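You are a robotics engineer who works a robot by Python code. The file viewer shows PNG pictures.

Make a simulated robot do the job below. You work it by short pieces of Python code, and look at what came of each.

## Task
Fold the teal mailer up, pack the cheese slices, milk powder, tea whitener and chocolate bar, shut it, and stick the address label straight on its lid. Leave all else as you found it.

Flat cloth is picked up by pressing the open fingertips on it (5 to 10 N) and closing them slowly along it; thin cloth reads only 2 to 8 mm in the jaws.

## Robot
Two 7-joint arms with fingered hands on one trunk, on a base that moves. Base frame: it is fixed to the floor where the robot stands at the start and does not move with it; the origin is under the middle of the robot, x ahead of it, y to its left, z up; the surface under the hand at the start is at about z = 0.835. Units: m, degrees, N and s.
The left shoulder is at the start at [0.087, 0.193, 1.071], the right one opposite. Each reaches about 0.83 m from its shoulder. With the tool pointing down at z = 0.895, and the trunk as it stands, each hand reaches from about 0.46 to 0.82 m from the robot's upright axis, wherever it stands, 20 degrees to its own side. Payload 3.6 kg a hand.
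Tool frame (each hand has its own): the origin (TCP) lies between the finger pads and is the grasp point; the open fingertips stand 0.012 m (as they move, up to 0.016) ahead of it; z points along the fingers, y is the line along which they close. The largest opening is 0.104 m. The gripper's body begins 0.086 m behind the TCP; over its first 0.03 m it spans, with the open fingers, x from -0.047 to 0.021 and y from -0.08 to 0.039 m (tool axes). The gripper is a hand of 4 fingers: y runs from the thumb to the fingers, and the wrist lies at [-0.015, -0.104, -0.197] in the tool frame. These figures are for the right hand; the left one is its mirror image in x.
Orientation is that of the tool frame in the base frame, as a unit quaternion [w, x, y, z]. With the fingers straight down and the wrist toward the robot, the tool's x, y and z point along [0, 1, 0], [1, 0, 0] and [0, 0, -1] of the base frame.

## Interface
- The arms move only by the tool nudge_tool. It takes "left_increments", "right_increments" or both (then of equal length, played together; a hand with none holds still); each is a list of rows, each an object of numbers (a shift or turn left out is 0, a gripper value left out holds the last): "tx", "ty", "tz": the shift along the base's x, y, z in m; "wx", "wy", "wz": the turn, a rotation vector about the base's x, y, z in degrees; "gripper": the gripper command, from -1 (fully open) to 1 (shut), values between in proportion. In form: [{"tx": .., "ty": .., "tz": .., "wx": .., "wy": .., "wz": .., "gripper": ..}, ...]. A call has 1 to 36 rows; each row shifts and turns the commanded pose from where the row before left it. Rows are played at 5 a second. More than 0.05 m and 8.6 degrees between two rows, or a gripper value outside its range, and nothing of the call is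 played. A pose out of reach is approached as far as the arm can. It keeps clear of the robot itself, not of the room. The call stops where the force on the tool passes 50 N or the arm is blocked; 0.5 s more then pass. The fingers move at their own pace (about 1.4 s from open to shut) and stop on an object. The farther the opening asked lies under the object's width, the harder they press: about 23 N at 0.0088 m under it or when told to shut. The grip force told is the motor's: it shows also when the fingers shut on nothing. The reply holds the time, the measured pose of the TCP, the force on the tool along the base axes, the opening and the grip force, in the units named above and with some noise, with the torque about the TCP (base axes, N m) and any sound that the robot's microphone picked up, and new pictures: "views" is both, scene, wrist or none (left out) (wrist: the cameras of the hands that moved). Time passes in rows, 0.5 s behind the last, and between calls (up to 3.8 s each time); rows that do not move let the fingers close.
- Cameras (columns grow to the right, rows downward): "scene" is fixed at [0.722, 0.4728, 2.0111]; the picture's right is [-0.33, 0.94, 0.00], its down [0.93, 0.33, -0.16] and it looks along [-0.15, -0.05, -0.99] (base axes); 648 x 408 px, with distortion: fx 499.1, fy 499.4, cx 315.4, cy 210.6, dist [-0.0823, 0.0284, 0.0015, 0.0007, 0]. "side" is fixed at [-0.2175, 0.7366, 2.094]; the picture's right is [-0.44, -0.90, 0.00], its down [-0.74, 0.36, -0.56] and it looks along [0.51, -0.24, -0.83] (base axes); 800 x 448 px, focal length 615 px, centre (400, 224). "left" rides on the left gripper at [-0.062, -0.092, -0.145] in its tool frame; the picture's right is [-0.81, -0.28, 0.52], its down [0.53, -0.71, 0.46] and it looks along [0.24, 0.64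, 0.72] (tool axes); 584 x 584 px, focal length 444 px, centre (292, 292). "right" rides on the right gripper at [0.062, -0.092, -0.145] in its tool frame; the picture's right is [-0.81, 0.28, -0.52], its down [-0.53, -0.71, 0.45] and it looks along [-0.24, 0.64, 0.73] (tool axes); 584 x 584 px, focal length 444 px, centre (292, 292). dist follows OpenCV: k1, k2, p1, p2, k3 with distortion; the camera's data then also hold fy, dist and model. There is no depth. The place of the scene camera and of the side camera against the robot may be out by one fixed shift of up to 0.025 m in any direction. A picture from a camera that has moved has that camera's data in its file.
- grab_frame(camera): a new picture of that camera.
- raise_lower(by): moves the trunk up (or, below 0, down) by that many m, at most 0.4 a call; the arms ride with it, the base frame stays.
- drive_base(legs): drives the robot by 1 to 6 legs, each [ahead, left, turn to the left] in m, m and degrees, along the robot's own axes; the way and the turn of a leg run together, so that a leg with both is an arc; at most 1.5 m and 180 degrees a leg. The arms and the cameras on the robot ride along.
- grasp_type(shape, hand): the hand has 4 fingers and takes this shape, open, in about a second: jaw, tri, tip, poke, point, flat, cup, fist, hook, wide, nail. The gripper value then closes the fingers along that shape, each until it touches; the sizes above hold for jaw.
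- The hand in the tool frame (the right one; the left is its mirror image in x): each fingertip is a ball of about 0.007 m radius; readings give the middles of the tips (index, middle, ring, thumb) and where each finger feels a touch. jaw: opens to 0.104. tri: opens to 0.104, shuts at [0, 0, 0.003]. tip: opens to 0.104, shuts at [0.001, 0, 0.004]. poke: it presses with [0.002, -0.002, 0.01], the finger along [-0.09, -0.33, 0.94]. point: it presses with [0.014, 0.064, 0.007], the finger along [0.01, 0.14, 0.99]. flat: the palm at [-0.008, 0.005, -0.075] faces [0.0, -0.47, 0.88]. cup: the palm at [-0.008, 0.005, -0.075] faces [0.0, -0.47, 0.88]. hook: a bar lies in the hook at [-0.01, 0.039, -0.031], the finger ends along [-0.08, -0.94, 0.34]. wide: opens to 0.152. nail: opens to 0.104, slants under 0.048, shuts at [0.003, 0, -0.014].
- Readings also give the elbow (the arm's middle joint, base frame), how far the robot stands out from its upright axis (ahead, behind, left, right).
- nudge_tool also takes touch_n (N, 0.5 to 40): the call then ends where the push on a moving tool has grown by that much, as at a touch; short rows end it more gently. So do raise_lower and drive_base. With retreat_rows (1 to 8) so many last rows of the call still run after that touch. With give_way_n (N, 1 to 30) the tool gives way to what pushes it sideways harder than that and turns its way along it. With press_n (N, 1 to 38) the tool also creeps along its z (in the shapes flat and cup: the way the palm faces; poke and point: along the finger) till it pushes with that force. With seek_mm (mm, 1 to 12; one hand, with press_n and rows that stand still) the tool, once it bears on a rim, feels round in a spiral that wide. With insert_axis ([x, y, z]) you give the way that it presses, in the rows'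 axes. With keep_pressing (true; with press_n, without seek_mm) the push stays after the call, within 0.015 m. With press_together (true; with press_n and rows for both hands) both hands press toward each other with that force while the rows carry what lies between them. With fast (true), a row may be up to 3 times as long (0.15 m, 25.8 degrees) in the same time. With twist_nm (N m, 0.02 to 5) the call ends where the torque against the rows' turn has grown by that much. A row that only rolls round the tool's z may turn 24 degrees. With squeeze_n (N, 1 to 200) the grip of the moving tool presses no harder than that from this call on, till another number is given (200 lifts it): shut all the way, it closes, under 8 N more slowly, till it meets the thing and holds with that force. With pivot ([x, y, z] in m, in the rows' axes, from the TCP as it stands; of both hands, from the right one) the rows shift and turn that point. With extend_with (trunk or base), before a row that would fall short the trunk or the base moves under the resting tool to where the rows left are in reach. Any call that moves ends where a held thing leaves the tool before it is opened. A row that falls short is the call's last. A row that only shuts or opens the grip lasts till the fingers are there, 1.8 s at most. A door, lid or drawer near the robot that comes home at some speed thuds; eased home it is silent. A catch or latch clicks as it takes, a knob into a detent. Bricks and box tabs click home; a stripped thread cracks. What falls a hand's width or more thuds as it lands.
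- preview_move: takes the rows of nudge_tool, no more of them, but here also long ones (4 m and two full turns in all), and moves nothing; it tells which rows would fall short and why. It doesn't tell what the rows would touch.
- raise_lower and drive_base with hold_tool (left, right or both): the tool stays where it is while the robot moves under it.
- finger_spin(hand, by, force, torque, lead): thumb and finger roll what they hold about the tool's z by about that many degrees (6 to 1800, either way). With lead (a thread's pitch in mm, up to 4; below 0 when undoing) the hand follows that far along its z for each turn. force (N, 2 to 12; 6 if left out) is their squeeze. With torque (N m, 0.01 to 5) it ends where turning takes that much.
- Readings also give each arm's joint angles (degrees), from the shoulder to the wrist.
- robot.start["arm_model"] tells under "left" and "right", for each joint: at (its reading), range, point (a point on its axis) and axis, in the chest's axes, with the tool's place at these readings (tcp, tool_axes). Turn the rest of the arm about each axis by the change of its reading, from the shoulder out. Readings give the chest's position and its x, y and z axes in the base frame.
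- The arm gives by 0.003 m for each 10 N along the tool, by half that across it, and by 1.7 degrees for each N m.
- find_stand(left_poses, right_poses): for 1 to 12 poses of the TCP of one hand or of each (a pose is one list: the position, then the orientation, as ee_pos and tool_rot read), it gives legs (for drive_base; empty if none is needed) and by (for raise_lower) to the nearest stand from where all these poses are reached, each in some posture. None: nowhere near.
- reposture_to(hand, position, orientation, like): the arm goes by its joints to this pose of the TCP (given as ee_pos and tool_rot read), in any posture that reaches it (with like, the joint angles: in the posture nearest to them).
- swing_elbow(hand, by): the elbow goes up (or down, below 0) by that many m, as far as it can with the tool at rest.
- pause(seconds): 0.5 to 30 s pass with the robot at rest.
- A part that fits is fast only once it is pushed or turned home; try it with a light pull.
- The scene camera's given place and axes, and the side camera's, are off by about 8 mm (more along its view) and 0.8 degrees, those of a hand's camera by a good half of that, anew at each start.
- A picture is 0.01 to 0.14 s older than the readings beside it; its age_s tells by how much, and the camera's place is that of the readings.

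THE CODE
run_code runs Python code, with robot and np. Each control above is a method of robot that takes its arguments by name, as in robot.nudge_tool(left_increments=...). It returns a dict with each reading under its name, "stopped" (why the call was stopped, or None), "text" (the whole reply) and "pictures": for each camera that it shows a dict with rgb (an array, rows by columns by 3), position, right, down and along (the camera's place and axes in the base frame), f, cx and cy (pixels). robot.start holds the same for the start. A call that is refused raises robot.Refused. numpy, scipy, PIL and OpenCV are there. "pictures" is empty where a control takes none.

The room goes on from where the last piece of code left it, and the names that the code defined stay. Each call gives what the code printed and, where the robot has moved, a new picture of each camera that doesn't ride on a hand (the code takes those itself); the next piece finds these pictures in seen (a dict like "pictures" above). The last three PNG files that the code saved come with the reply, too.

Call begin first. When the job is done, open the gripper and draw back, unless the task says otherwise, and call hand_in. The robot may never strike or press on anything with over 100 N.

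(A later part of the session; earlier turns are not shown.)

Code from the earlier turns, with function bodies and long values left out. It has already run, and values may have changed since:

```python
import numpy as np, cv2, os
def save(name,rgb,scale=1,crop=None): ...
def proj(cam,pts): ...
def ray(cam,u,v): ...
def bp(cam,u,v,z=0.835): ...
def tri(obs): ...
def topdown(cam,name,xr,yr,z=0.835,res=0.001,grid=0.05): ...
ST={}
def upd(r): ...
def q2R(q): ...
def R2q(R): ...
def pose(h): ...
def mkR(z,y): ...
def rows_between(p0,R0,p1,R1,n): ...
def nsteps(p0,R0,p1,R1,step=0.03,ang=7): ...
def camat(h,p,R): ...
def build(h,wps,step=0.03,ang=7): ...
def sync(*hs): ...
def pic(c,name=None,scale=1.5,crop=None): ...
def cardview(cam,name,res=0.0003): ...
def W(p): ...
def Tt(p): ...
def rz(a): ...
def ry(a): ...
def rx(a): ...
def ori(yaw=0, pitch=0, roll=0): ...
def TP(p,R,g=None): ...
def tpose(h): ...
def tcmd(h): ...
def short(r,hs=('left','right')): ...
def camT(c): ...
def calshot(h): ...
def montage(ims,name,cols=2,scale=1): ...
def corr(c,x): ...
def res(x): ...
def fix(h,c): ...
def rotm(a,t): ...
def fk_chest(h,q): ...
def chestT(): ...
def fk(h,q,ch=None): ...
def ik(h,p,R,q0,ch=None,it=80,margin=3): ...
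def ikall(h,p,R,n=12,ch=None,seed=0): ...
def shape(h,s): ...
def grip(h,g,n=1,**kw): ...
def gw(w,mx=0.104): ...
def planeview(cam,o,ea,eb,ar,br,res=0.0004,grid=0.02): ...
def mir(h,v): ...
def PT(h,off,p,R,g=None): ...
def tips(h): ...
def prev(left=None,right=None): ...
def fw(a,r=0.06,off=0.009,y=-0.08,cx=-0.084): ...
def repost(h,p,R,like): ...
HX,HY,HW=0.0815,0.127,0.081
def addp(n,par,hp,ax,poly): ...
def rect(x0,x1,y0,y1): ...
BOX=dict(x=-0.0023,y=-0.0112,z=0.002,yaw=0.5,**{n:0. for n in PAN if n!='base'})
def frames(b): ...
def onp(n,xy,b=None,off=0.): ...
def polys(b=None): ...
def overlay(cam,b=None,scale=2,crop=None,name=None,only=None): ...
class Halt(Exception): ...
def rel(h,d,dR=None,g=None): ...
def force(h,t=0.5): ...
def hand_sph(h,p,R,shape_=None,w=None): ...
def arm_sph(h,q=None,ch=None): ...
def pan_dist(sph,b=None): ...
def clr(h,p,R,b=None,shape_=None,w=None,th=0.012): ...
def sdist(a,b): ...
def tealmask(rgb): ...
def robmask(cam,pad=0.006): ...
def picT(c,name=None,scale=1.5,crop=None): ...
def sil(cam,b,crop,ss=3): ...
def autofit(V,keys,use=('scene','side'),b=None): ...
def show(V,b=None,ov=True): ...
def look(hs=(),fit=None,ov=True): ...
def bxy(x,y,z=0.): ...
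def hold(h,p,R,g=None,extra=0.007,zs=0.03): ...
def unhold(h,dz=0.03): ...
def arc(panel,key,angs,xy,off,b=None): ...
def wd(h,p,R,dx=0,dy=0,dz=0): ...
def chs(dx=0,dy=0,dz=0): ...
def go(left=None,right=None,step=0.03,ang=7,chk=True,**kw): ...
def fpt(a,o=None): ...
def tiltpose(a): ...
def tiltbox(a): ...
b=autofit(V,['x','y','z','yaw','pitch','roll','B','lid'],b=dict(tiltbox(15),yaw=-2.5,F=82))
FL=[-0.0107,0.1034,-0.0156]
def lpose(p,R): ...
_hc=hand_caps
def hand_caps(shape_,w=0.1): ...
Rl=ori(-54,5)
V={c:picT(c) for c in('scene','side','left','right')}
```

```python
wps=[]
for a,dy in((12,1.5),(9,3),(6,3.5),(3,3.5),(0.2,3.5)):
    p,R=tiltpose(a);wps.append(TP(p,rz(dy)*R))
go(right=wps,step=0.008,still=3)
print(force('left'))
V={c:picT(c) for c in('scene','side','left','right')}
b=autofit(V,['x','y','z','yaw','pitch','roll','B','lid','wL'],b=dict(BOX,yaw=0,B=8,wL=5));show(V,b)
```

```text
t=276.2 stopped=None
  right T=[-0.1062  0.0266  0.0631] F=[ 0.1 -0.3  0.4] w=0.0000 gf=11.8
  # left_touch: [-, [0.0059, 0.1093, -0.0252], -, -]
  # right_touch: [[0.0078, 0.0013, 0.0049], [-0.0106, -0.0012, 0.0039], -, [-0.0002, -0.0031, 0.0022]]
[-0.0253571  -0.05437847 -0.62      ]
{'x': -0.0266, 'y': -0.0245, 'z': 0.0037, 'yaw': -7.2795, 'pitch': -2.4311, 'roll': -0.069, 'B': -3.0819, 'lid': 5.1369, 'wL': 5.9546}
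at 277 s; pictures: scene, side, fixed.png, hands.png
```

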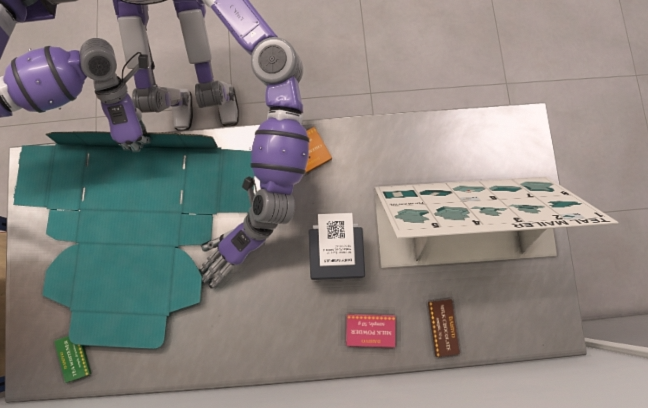

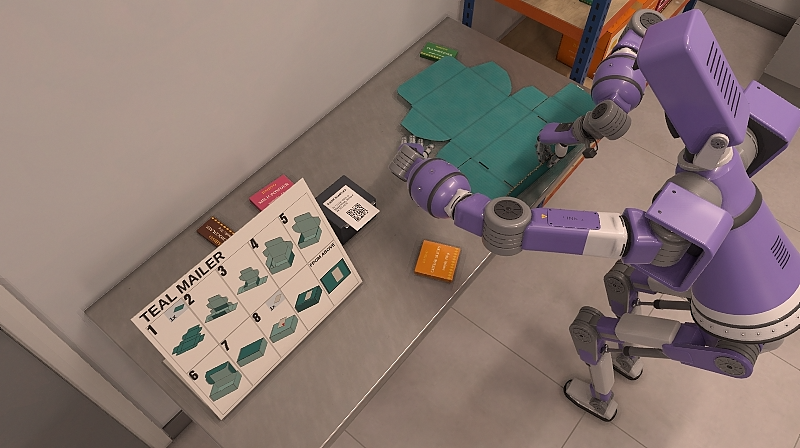

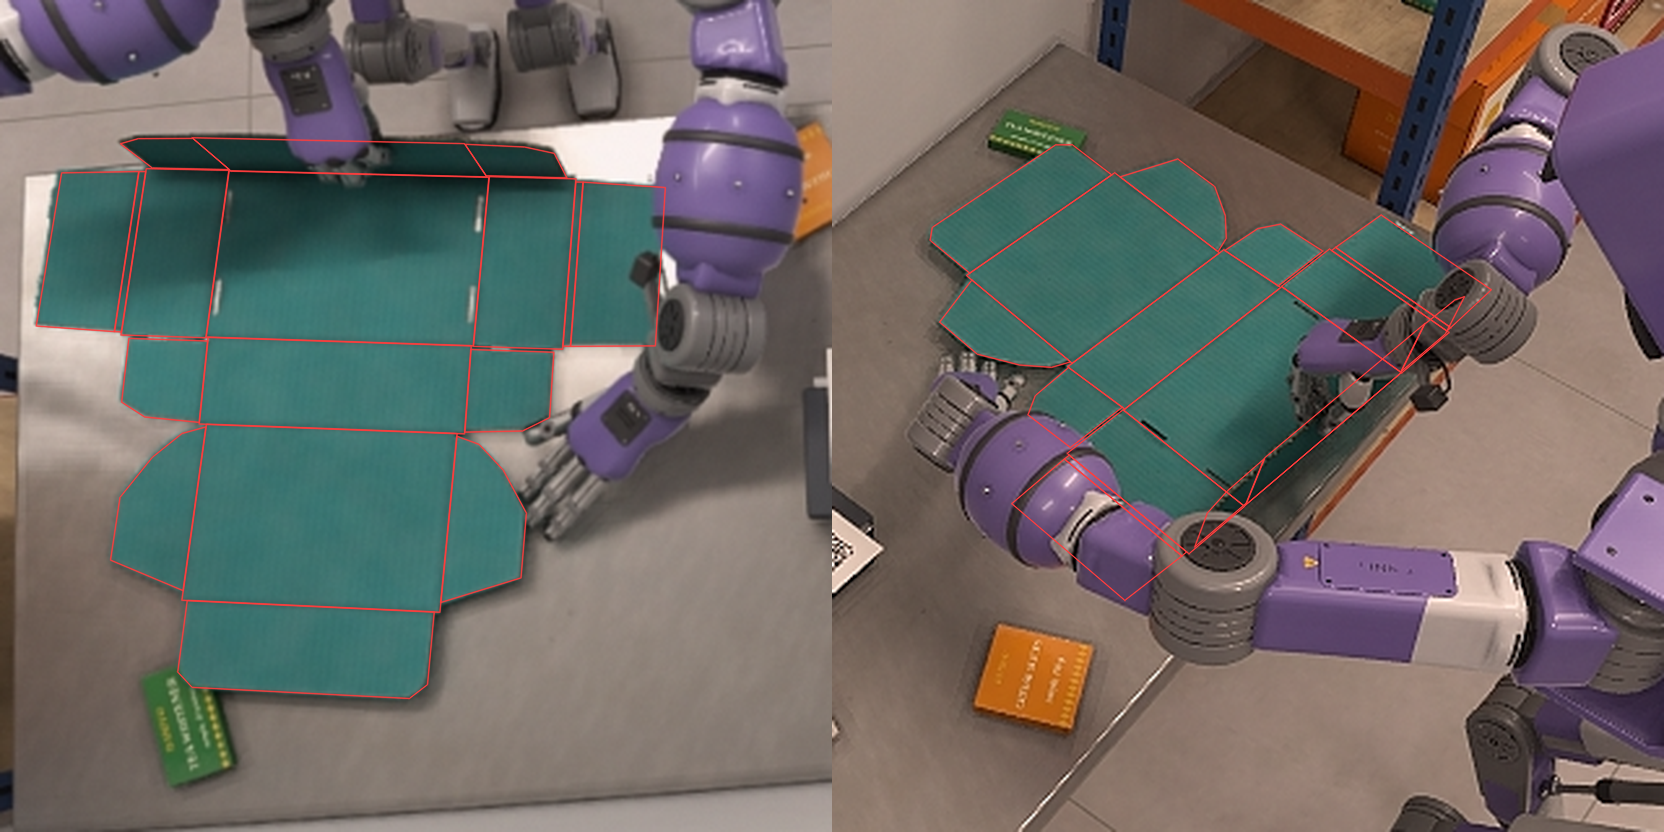

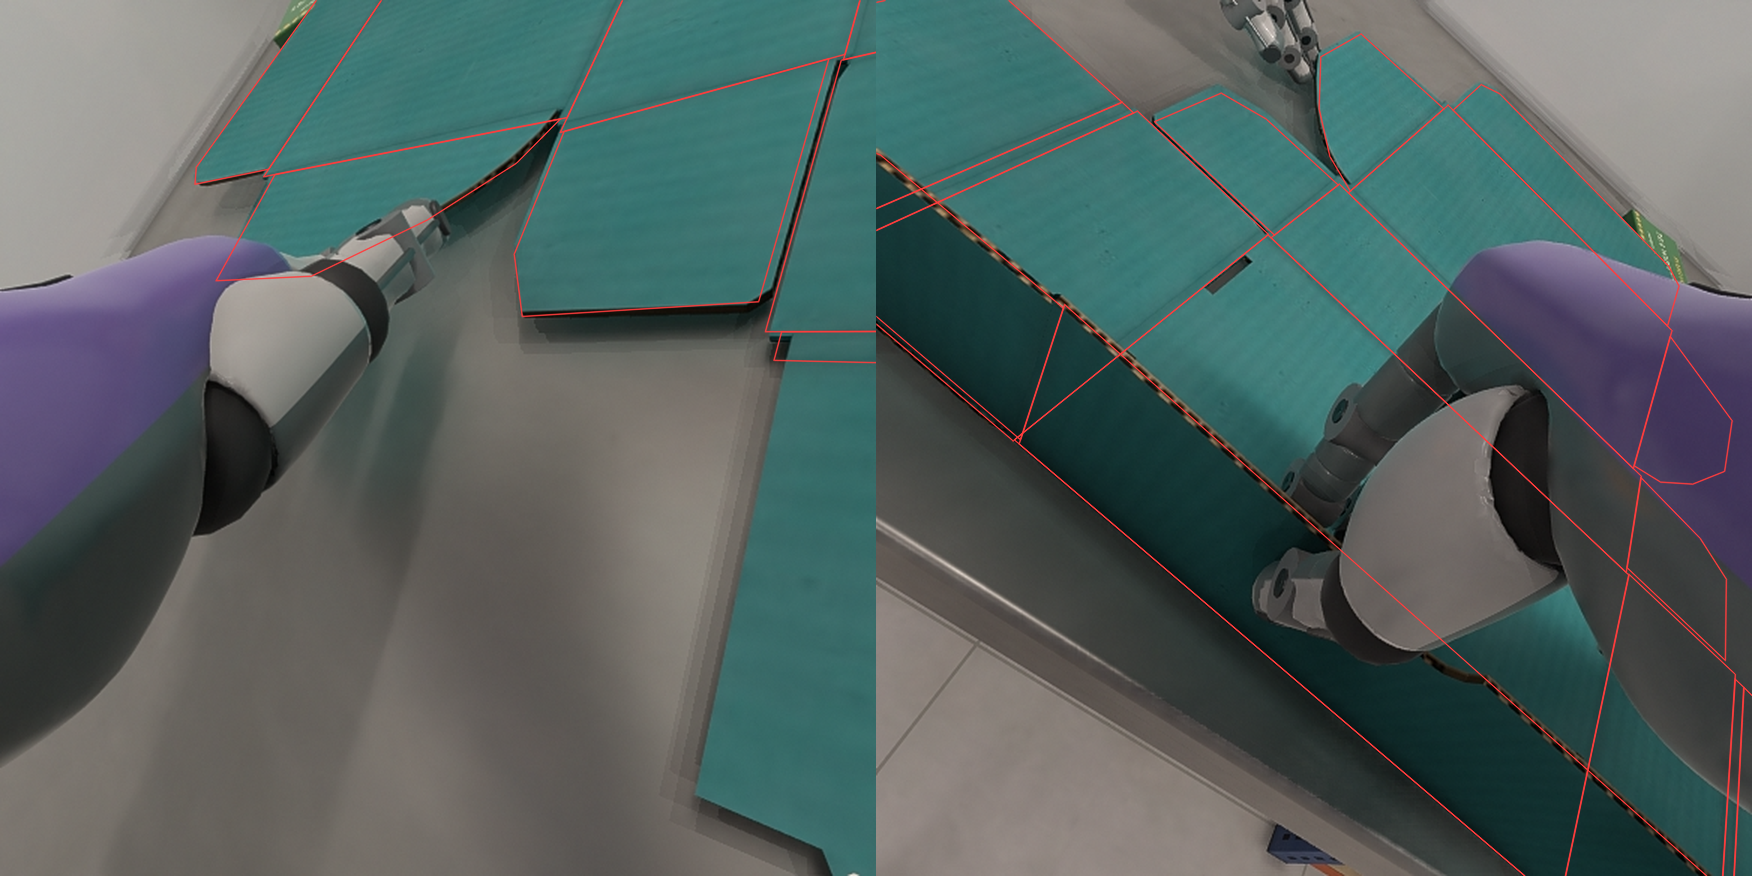

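```python
BOX.update(b)
Rl=ori(-54,17)
print(clr('left',*lpose([0.234,0.142,0.005],Rl),b,th=0.03),wd('left',*lpose([0.24,0.13,0.005],Rl)))
go(left=[PT('left',FL,[0.234,0.142,0.005],Rl)],ang=3,still=2)
go(left=[PT('left',FL,[0.239,0.132,0.005],Rl)],step=0.004,still=2)
print(tips('left').round(3))
r=grip('right',gw(0.04),4,squeeze_n=200);short(r)
V={c:picT(c) for c in('scene','side','left','right')}
b=autofit(V,['x','y','z','yaw','pitch','roll','B','lid','wL'],b=b);show(V,b)
```

```text
{'eBL': 8, 'wL': 5, 'table': -1} (0.565, array([0.1 , 0.34, 0.12]))
t=278.4 stopped=None
  left T=[ 0.1692  0.2116 -0.0398] F=[-0.  -0.1 -0.4] w=0.0002 gf=0.0
  # left_touch: [-, [0.0071, 0.1112, -0.0262], -, -]
  # right_touch: [[0.0059, 0.0026, 0.0051], [-0.0107, -0.0005, 0.0039], -, [-0.0009, -0.0028, 0.0013]]
t=279.9 stopped=None
  left T=[ 0.1749  0.2024 -0.0384] F=[ 0.   0.2 -0.6] w=0.0002 gf=0.0
  # left_touch: [[-0.0169, 0.0961, -0.0261], -, -, -]
  # right_touch: [[0.0059, 0.0019, 0.0053], [-0.0104, -0.0016, 0.0039], -, [-0.0024, -0.0033, 0.0021]]
[[0.215 0.129 0.008]
 [0.24  0.131 0.008]
 [0.252 0.151 0.014]
 [0.166 0.146 0.023]]
t=282.1 stopped=None
  left T=[ 0.1749  0.2024 -0.0385] F=[ 0.1  0.1 -0.1] w=0.0002 gf=0.1
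  right T=[-0.1062  0.0266  0.0631] F=[ 0.1 -0.   0.2] w=0.0394 gf=0.1
{'x': -0.0277, 'y': -0.0284, 'z': 0.0025, 'yaw': -9.3278, 'pitch': -2.3662, 'roll': -0.1729, 'B': -3.135, 'lid': 4.501, 'wL': 3.1177}
at 282 s; pictures: scene, side, fixed.png, hands.png
```

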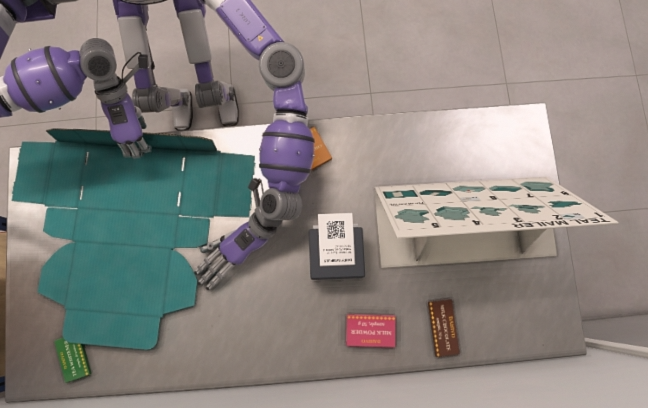

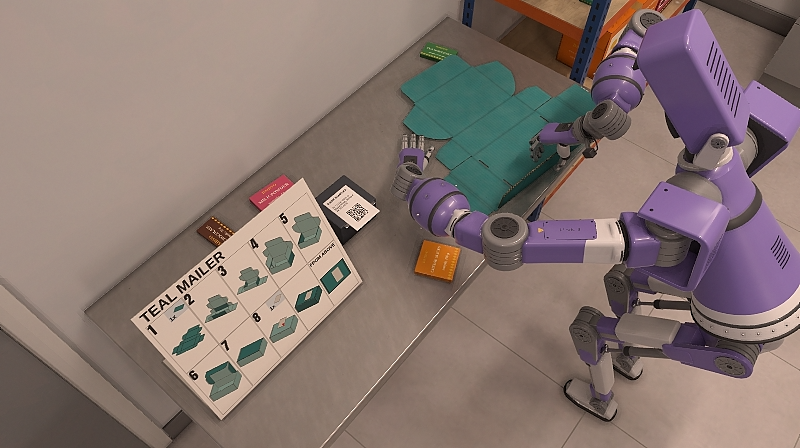

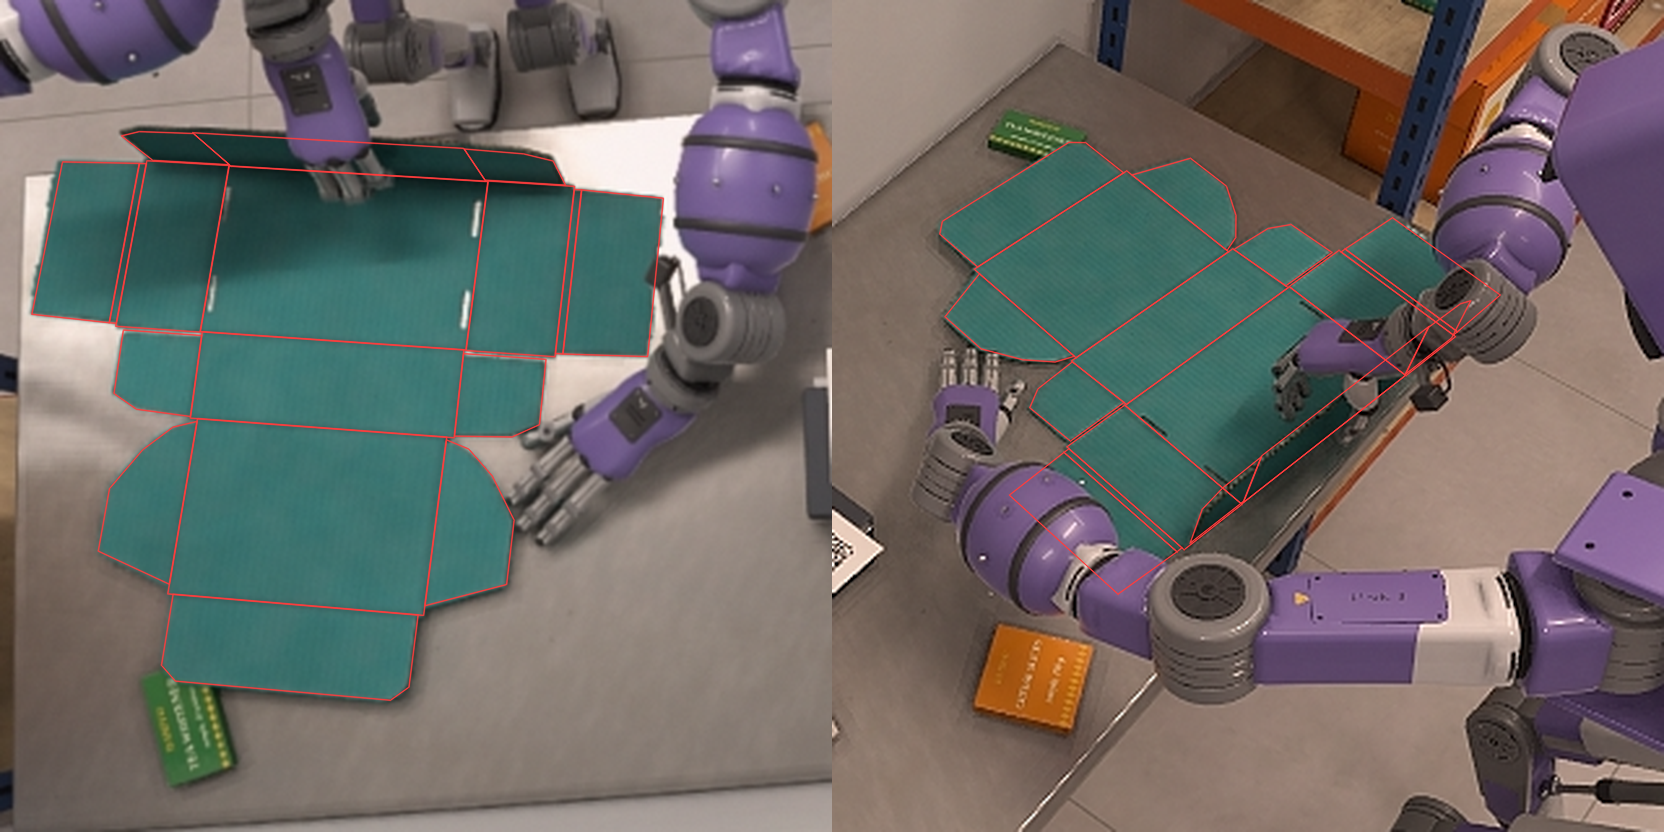

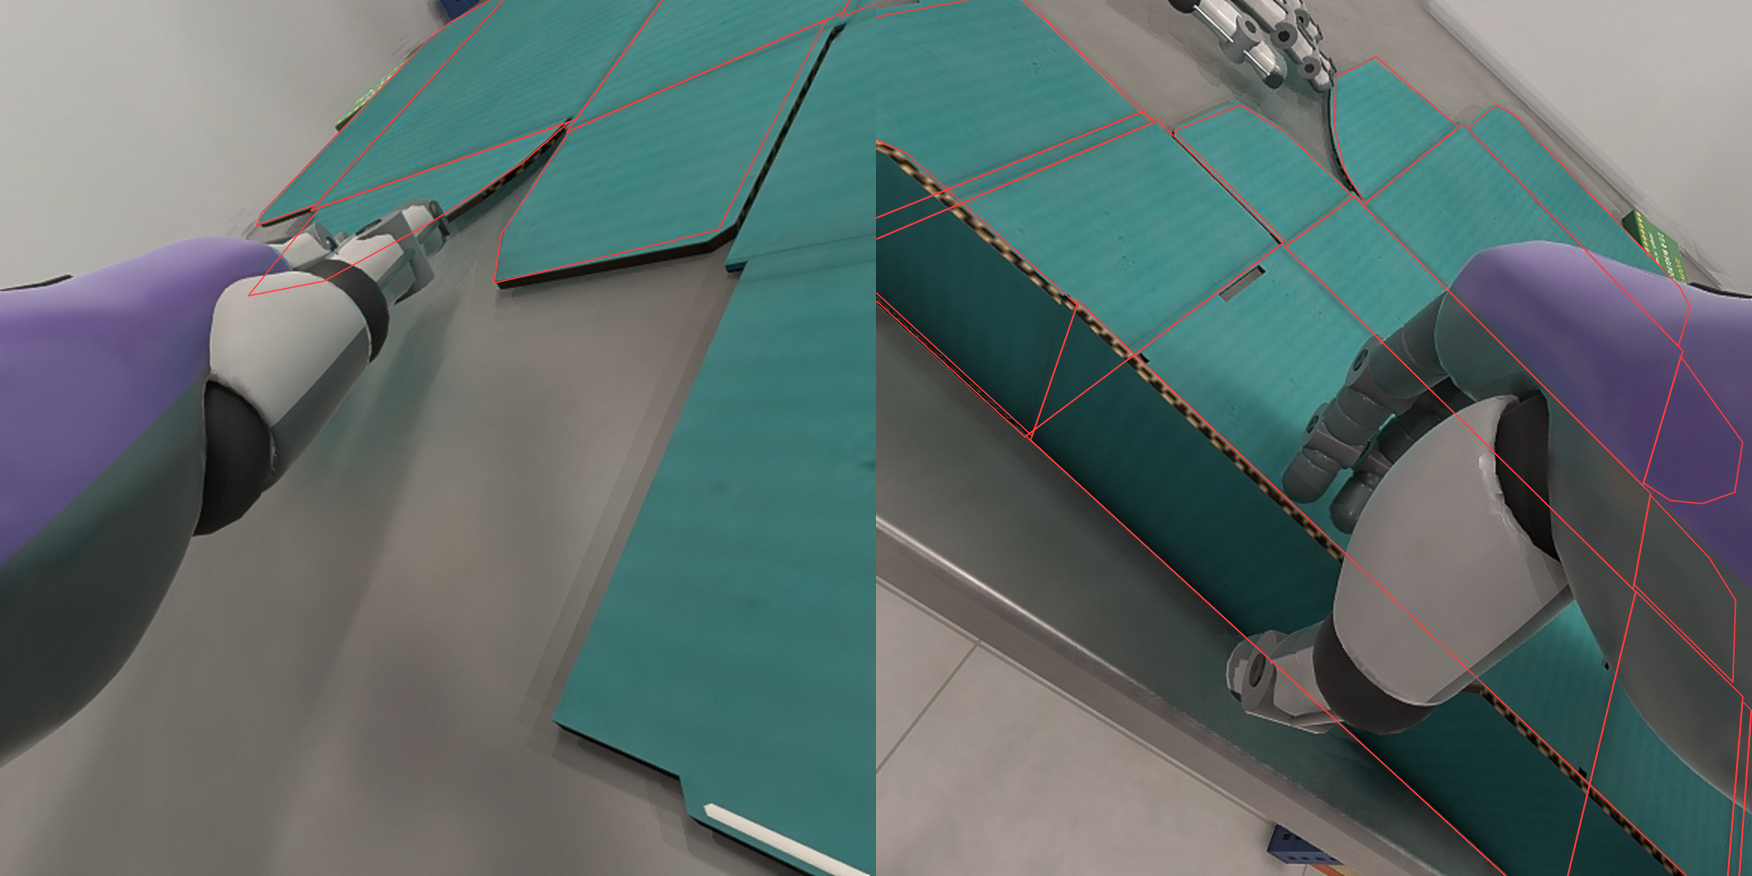

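```python
BOX.update(b);BOX.update(pitch=0,roll=0,z=0.002,B=2,lid=3,wL=0)
go(right=rel('right',[0,0,0.055]),step=0.015,quiet=True)
go(right=TP(bxy(0.0,0.0,0.115),ori(65,0),-1),still=2)
print(clr('right',bxy(0.0,0.0,0.012),ori(65,0),dict(BOX,B=80),th=0.03))
hold('right',bxy(0.0,0.0),ori(65,0),None,0.011)
V={c:picT(c) for c in('scene','side','left','right')}
b=autofit(V,['x','y','yaw','B','lid']);show(V,b);BOX.update(b)
print(polys(b)['wL'].round(3),tips('left').round(3),ST['right_joint angles'])
```

```text
t=285.9 stopped=None
  right T=[-0.0284 -0.027   0.1176] F=[-0.   0.  -0.2] w=0.1018 gf=0.0
{'base': -2, 'B': 29, 'table': 0}
  !! right off by [-0.0022  0.002   0.0014], 0.3 deg
t=289.1 stopped=stopped in row 8 (right hand): the force on the tool changed by as much as was asked; the commanded pose now lies on the row's line, as far along as the tool got
  right T=[-0.029  -0.0279  0.0137] F=[ 0.4 -0.6  1. ] w=0.1019 gf=0.0
  # right_touch: [-, [-0.0106, 0.062, 0.0122], -, -]
  # stopped in row 8 (right hand): the force on the tool changed by as much as was asked; the commanded pose now lies on the row's line, as far along as the tool got
  !! right off by [-0.0003  0.0018  0.0091], 1.6 deg
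t=290.5 stopped=None
  right T=[-0.0293 -0.0261  0.0118] F=[-2.7 -2.4 15.6] w=0.0947 gf=0.0
  # right_touch: [-, [-0.0092, 0.0613, 0.0111], -, [0.0003, -0.061, 0.0071]]
{'x': -0.0275, 'y': -0.0293, 'yaw': -9.1795, 'B': 1.5957, 'lid': 2.2778}
[[0.154 0.061 0.004]
 [0.165 0.081 0.005]
 [0.191 0.102 0.006]
 [0.233 0.121 0.009]
 [0.289 0.112 0.013]
 [0.301 0.037 0.014]] [[0.213 0.126 0.013]
 [0.238 0.131 0.008]
 [0.25  0.15  0.014]
 [0.165 0.144 0.023]] [116.8, 42.4, -85.4, 112.0, 81.3, -53.2, 4.8]
at 291 s; pictures: scene, side, fixed.png, hands.png
```

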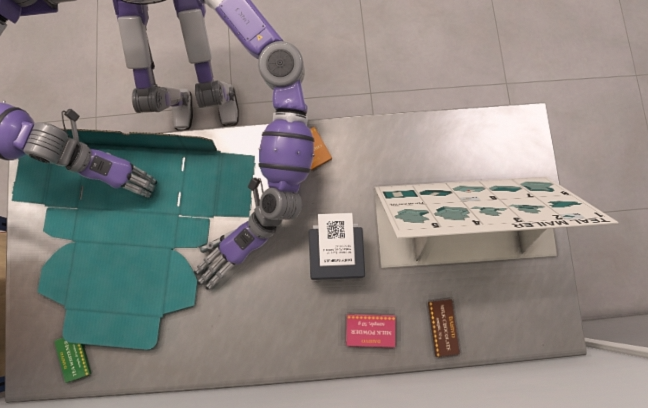

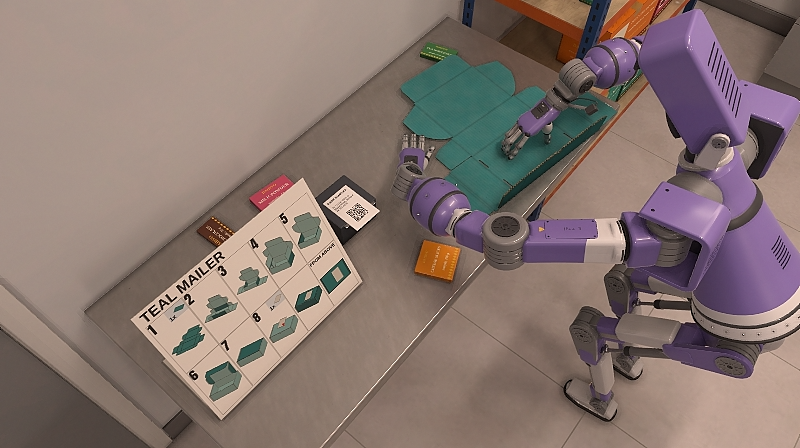

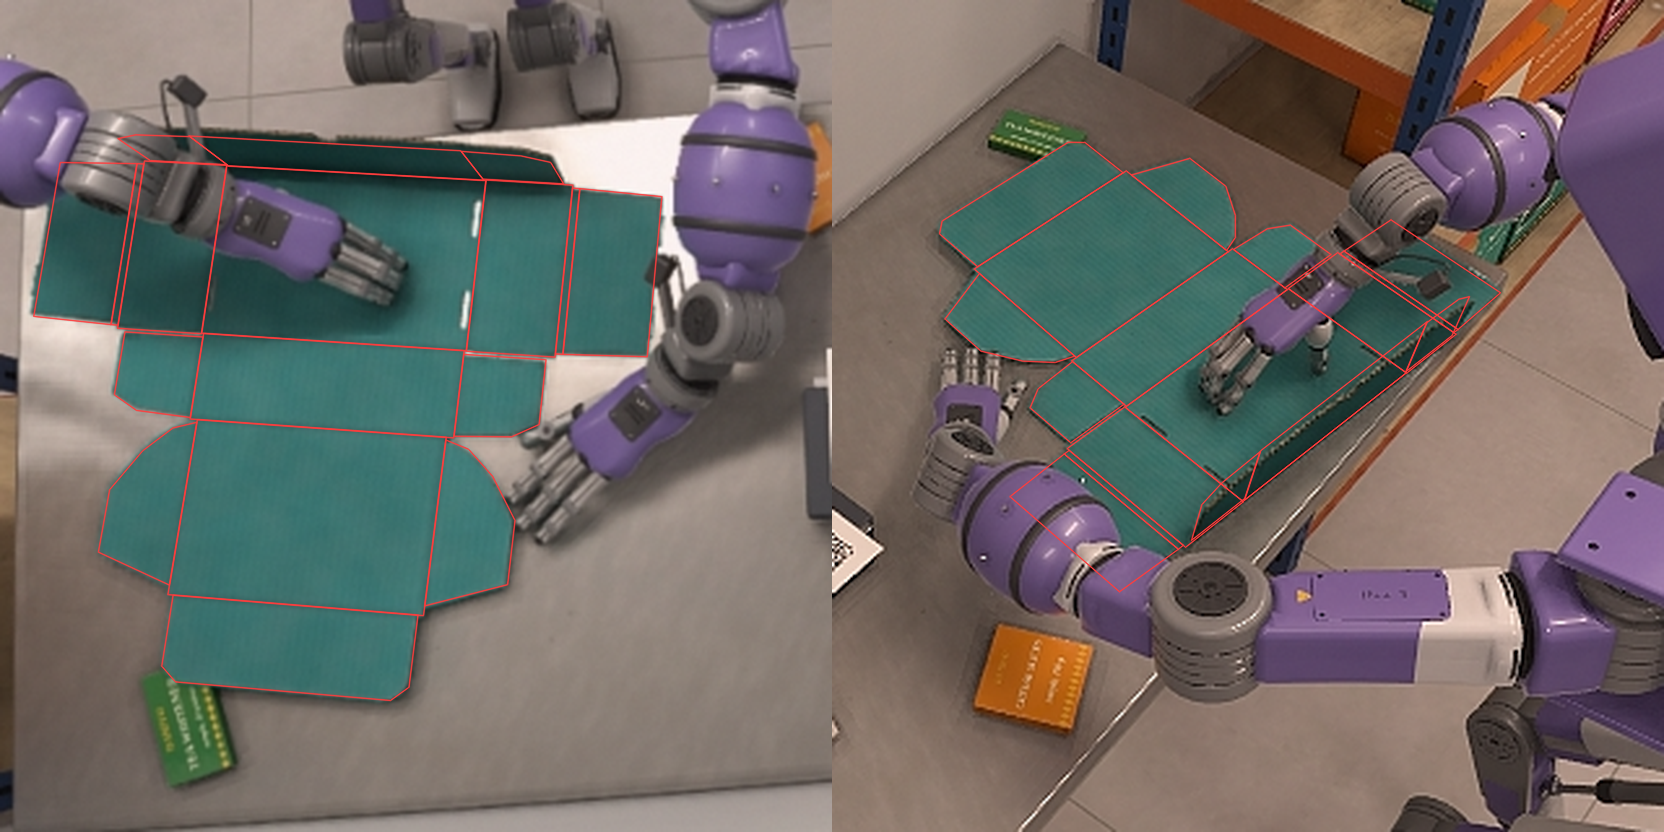

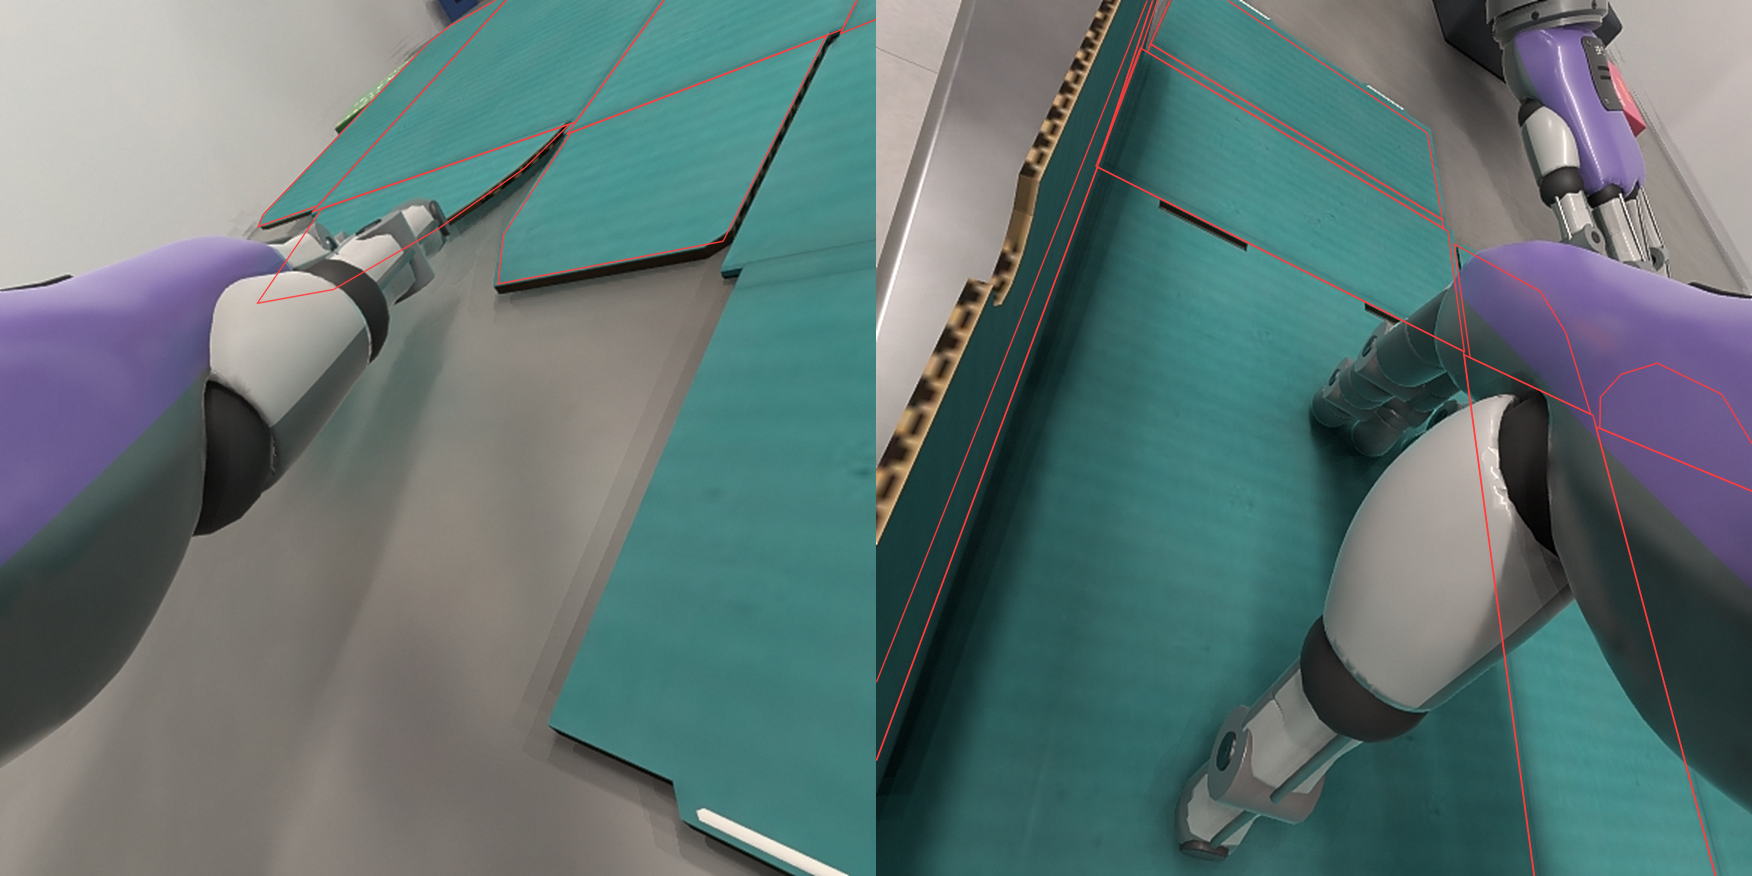

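```python
Rl=ori(-60,16)
go(left=[PT('left',FL,[0.232,0.155,0.010],ori(-54,17)),PT('left',FL,[0.235,0.165,0.008],Rl)],step=0.01)
unhold('right',0.10)
yb=BOX['yaw'];pg=bxy(-HX-0.004,0.04,0.06);Rg=ori(yb+3.3,0)
go(right=[TP(bxy(-0.04,0.02,0.125),ori(30,0),gw(0.05)),TP(pg+[0,0,0.06],Rg)],still=2)
go(right=TP(pg,Rg),step=0.015)
r=grip('right',1,6,squeeze_n=16);short(r,['right'])
piv=bxy(0.38,0,0.018);axY=rz(yb).apply([0,1,0])
go(right=[TP(*tiltpose(a)) for a in(2,4,6,8)],step=0.01,still=3)
V={c:picT(c) for c in('scene','side','left','right')}
b=autofit(V,['x','y','z','yaw','pitch','roll','B','lid'],b=tiltbox(8));show(V,b)
print(polys(b)['wL'].round(3))
for p in([0.235,0.165,0.008],[0.245,0.13,0.005],[0.25,0.10,0.005],[0.25,0.085,0.005]): print(p,clr('left',*lpose(p,Rl),b,th=0.02),wd('left',*lpose(p,Rl)))
```

```text
t=292.4 stopped=None
  left T=[ 0.1771  0.2416 -0.0329] F=[ 0.5 -1.  -0.1] w=0.0959 gf=0.1
  # right_touch: [-, [-0.009, 0.0627, 0.0109], -, [0.0029, -0.062, 0.0082]]
t=298.5 stopped=None
  right T=[-0.1066  0.0244  0.1212] F=[ 0.1  0.  -0. ] w=0.0501 gf=0.1
t=299.8 stopped=None
  right T=[-0.1058  0.0247  0.0605] F=[-0.2  1.1  0.6] w=0.0501 gf=0.0
t=303.0 stopped=None
  right T=[-0.1057  0.0247  0.0605] F=[-0.  -0.2  0.2] w=0.0000 gf=15.9
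  # right_touch: [[0.0083, 0.0, 0.0054], [-0.0096, -0.0013, 0.0029], [-0.0273, -0.0025, 0.0013], [0.0007, -0.0038, 0.0018]]
t=305.3 stopped=None
  right T=[-0.0955  0.0227  0.1249] F=[ 0.3 -0.1 -0.8] w=0.0000 gf=15.9
  # right_touch: [[0.003, 0.0014, 0.0045], [-0.0085, 0.0017, 0.0043], [-0.0263, -0.0058, 0.0003], [-0.0006, -0.0034, 0.0027]]
{'x': -0.0364, 'y': -0.0428, 'z': 0.0562, 'yaw': -19.043, 'pitch': 7.1787, 'roll': -2.5342, 'B': -1.7804, 'lid': 5.2418}
[[ 0.156  0.015  0.028]
 [ 0.17   0.034  0.027]
 [ 0.199  0.05   0.024]
 [ 0.243  0.062  0.021]
 [ 0.297  0.043  0.017]
 [ 0.297 -0.033  0.018]]
[0.235, 0.165, 0.008] {'iL': 8, 'table': 2} (0.596, array([0.11, 0.38, 0.13]))
[0.245, 0.13, 0.005] {'iL': 12, 'table': -1} (0.595, array([0.12, 0.35, 0.12]))
[0.25, 0.1, 0.005] {'eBL': 13, 'iL': 19, 'table': -1} (0.593, array([0.13, 0.32, 0.12]))
[0.25, 0.085, 0.005] {'eBL': 3, 'iL': 15, 'wL': 19, 'table': -1} (0.589, array([0.13, 0.3 , 0.12]))
at 305 s; pictures: scene, side, fixed.png, hands.png
```

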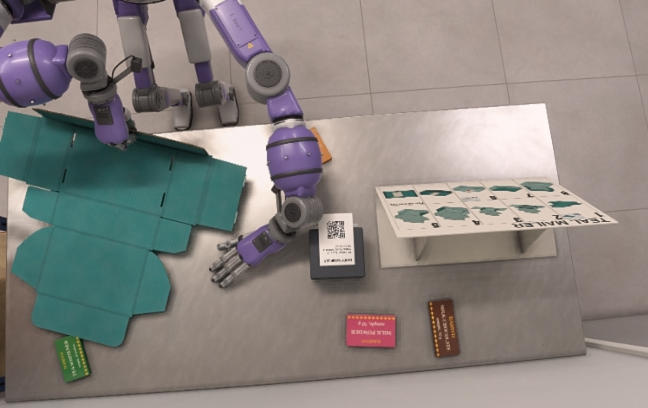

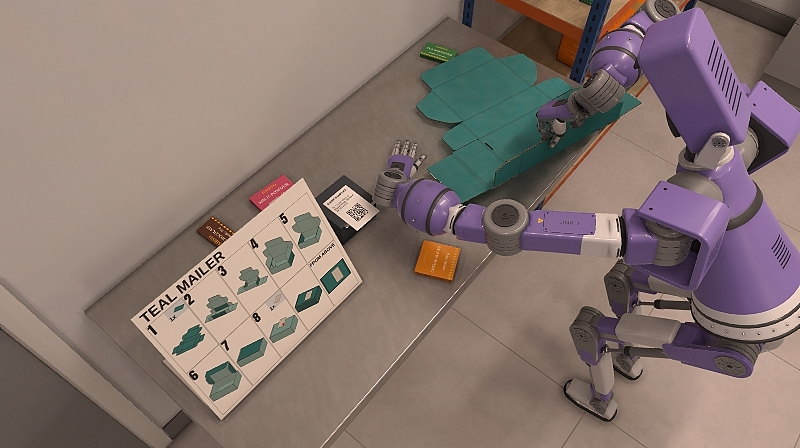

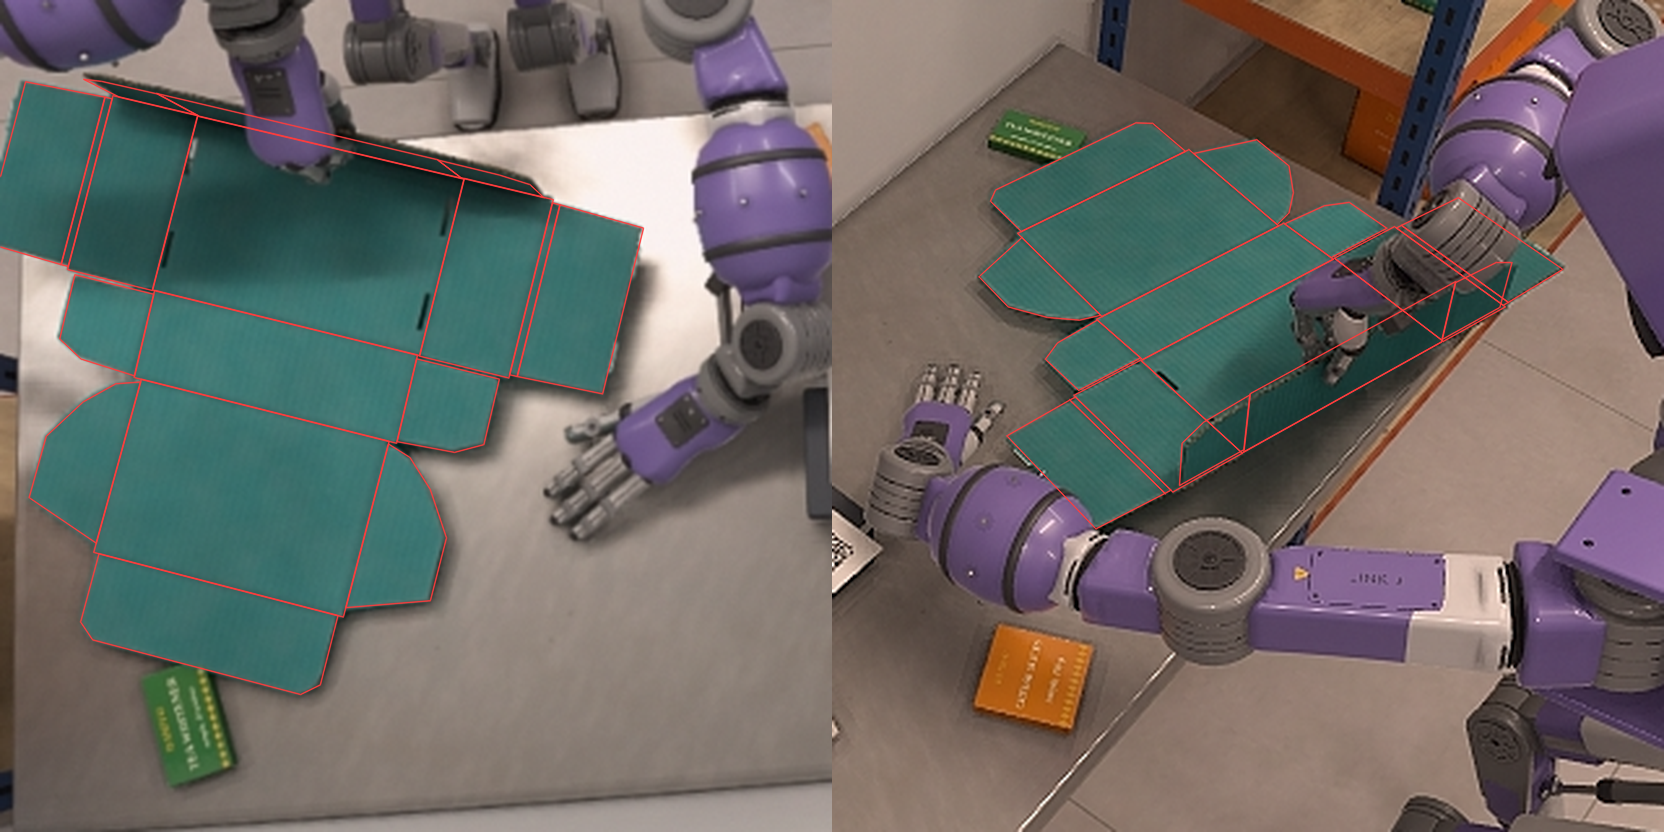

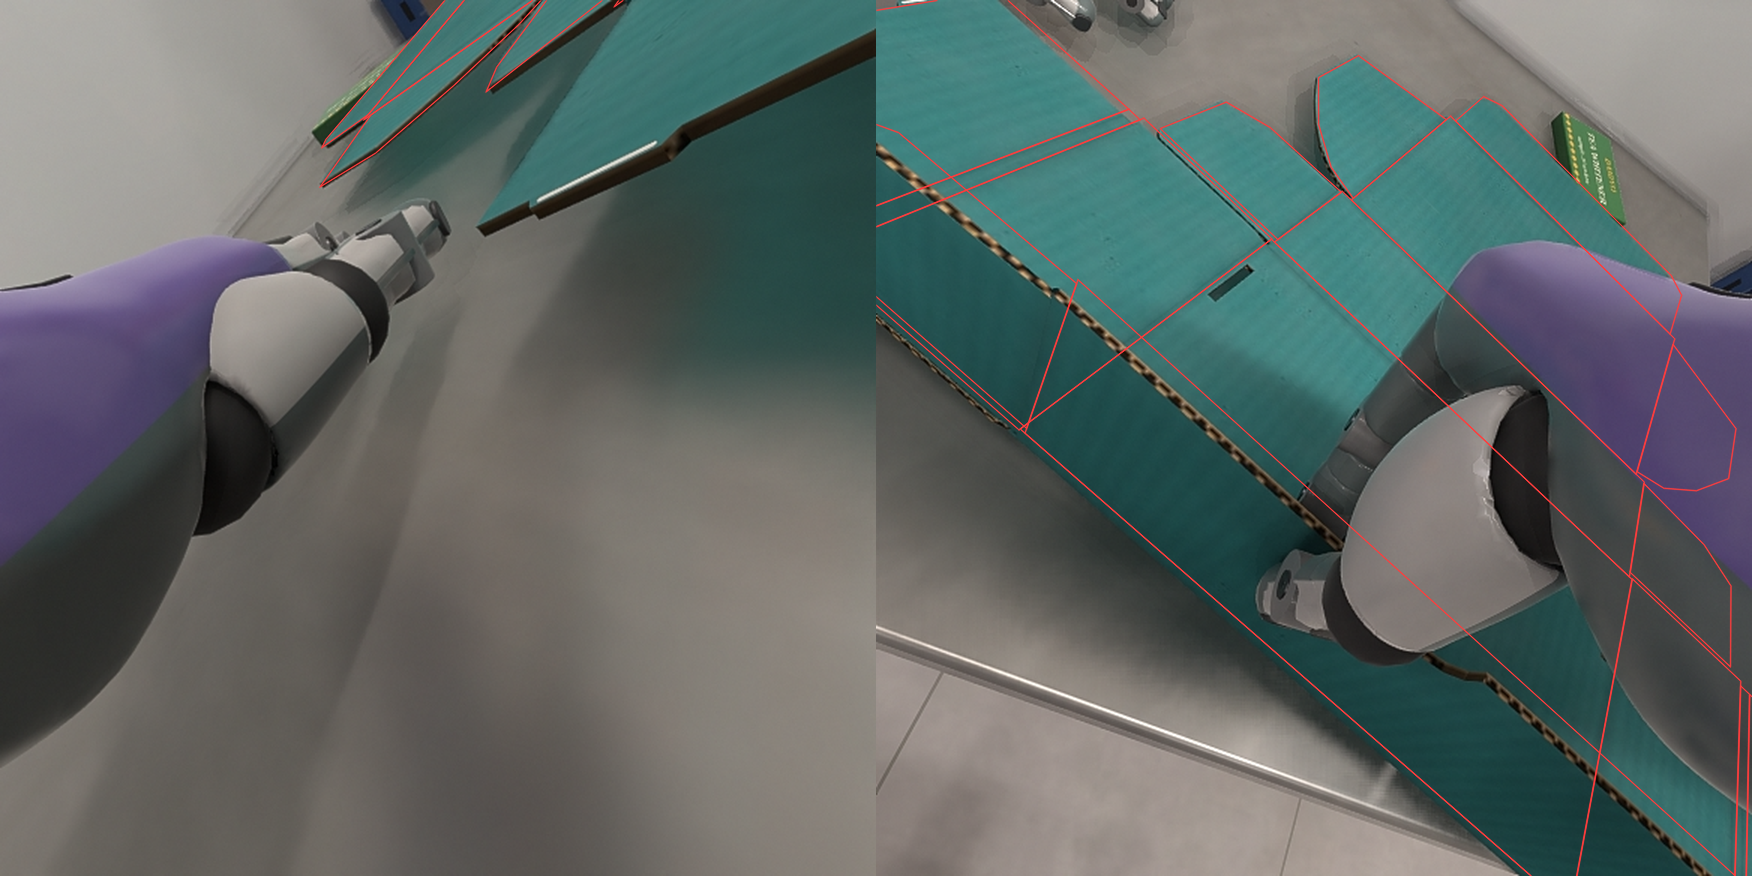

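```python
def boxdist(s,lo,hi):
    d=np.maximum(np.maximum(np.array(lo)-s[:,:3],s[:,:3]-np.array(hi)),0);return (np.linalg.norm(d,axis=1)-s[:,3]).min()
DISP=([0.11,0.385,0],[0.265,0.515,0.08])
def ramp(px,py,yaw,a):
    bb=dict(BOX,x=0,y=0,z=0,yaw=yaw,pitch=a+2.3,roll=0,B=0.5,lid=4.5,F=84)
    far=onp('tuck',(0.3975,0),bb);g=onp('F',(-HX-0.058,0.04),bb)
    bb.update(x=px-g[0],y=py-g[1],z=0.002-far[2]);return bb,g[2]+bb['z']
out=[]
for px in(-0.09,-0.12):
  for by in(-4,2,8):
    for a in(10,12,14):
        bb,zg=ramp(px,0.01,by,a)
        for hy in(-55,-65,-75):
            for pt in(10,16):
                R=ori(hy,pt);p=onp('wL',(0.252,0.158),bb);p[2]=0.005
                d=R.apply([0,1,0]);d[2]=0;d/=np.linalg.norm(d)
                c=[clr('left',*lpose(p-d*s,R),bb,th=1) for s in(0,0.025,0.05)]
                m=min(min(v for k,v in x.items() if k!='table') for x in c)
                dd=boxdist(hand_sph('left',*lpose(p-d*0.05,R)),*DISP)
                out.append((m,px,by,a,hy,pt,round(dd,3),wd('left',*lpose(p,R))[0],round(zg,3),p.round(3)))
out.sort(key=lambda x:-x[0])
for o in [o for o in out if o[6]>0.012 and o[7]<0.59][:12]: print(o)
```

```text
(-2, -0.12, 8, 14, -55, 16, np.float64(0.036), 0.52, np.float64(0.173), array([0.172, 0.17 , 0.005]))
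(-6, -0.09, -4, 14, -55, 10, np.float64(0.046), 0.554, np.float64(0.173), array([0.229, 0.106, 0.005]))
(-6, -0.09, 2, 14, -55, 10, np.float64(0.023), 0.551, np.float64(0.173), array([0.217, 0.139, 0.005]))
(-6, -0.09, 2, 14, -55, 16, np.float64(0.015), 0.551, np.float64(0.173), array([0.217, 0.139, 0.005]))
(-6, -0.12, -4, 14, -55, 10, np.float64(0.059), 0.525, np.float64(0.173), array([0.199, 0.106, 0.005]))
(-6, -0.12, -4, 14, -65, 10, np.float64(0.027), 0.564, np.float64(0.173), array([0.199, 0.106, 0.005]))
(-6, -0.12, 2, 14, -55, 10, np.float64(0.042), 0.522, np.float64(0.173), array([0.187, 0.139, 0.005]))
(-6, -0.12, 2, 14, -55, 16, np.float64(0.038), 0.523, np.float64(0.173), array([0.187, 0.139, 0.005]))
(-6, -0.12, 8, 12, -55, 16, np.float64(0.032), 0.524, np.float64(0.157), array([0.177, 0.171, 0.005]))
(-6, -0.12, 8, 14, -55, 10, np.float64(0.036), 0.518, np.float64(0.173), array([0.172, 0.17 , 0.005]))
(-7, -0.12, 2, 12, -55, 16, np.float64(0.034), 0.528, np.float64(0.157), array([0.192, 0.139, 0.005]))
(-8, -0.09, -4, 12, -55, 10, np.float64(0.044), 0.559, np.float64(0.157), array([0.234, 0.106, 0.005]))
at 305 s; pictures: none, as the robot has not moved
```

```python
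EDGE=-0.136
def lever(a,x0=-0.105,y0=0.005,yaw=0):
    pv=np.array([EDGE,y0,0.001]);c=pv+ry(-a).apply(np.array([x0,y0,0.002])-pv)
    return dict(BOX,x=c[0],y=c[1],z=c[2],yaw=yaw,pitch=-a,roll=0,B=-4 if a else 0,lid=-2 if a else 0,F=86)
for a in(10,14):
    bb=lever(a);print(a,polys(bb)['wL'][3:5].round(3))
    for hy in(-62,-72):
        for pt in(8,15):
            R=ori(hy,pt);p=onp('wL',(0.255,0.155),bb);p[2]=0.006
            d=R.apply([0,1,0]);d[2]=0;d/=np.linalg.norm(d)
            print('  ',hy,pt,[clr('left',*lpose(p-d*s,R),bb,th=0.02) for s in(0,0.03,0.06)],round(boxdist(hand_sph('left',*lpose(p-d*0.06,R)),*DISP),3),wd('left',*lpose(p,R)))
print(wd('right',[-0.19,0.045,0.06],ori(13,0)),wd('right',[-0.20,0.045,0.045],ori(13,0)),tpose('right')[0],tcmd('right')[1].apply([0,1,0]))
```

```text
10 [[0.126 0.195 0.035]
 [0.182 0.195 0.039]]
   -62 8 [{'eBL': 12, 'wL': -8, 'table': 2}, {'eBL': 9, 'wL': 6, 'table': 2}, {'eBL': 18, 'table': 2}] 0.036 (0.519, array([0.04, 0.37, 0.16]))
   -62 15 [{'eBL': 11, 'wL': -4, 'table': 0}, {'eBL': 10, 'wL': 9, 'table': 0}, {'table': 0}] 0.036 (0.522, array([0.04, 0.38, 0.13]))
   -72 8 [{'eBL': 20, 'wL': -7, 'table': 2}, {'wL': 8, 'table': 2}, {'table': 2}] -0.001 (0.559, array([0.08, 0.38, 0.16]))
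   -72 15 [{'wL': -2, 'table': 0}, {'wL': 11, 'table': 0}, {'table': 0}] -0.002 (0.564, array([0.08, 0.4 , 0.13]))
14 [[0.122 0.195 0.053]
 [0.179 0.195 0.061]]
   -62 8 [{'eBL': 12, 'wL': 5, 'table': 2}, {'eBL': 11, 'table': 2}, {'eBL': 20, 'table': 2}] 0.039 (0.516, array([0.04, 0.37, 0.16]))
   -62 15 [{'eBL': 13, 'wL': 12, 'table': 0}, {'eBL': 15, 'table': 0}, {'table': 0}] 0.039 (0.519, array([0.03, 0.38, 0.13]))
   -72 8 [{'wL': 7, 'table': 2}, {'table': 2}, {'table': 2}] 0.001 (0.556, array([0.08, 0.38, 0.16]))
   -72 15 [{'wL': 14, 'table': 0}, {'table': 0}, {'table': 0}] 0.001 (0.562, array([0.07, 0.4 , 0.13]))
(0.257, array([-0.29,  0.01,  0.26])) (0.25, array([-0.3 ,  0.01,  0.24])) [-0.09546402  0.02266872  0.1249    ] [ 0.98514813 -0.10088703 -0.13894233]
at 305 s; pictures: none, as the robot has not moved
```

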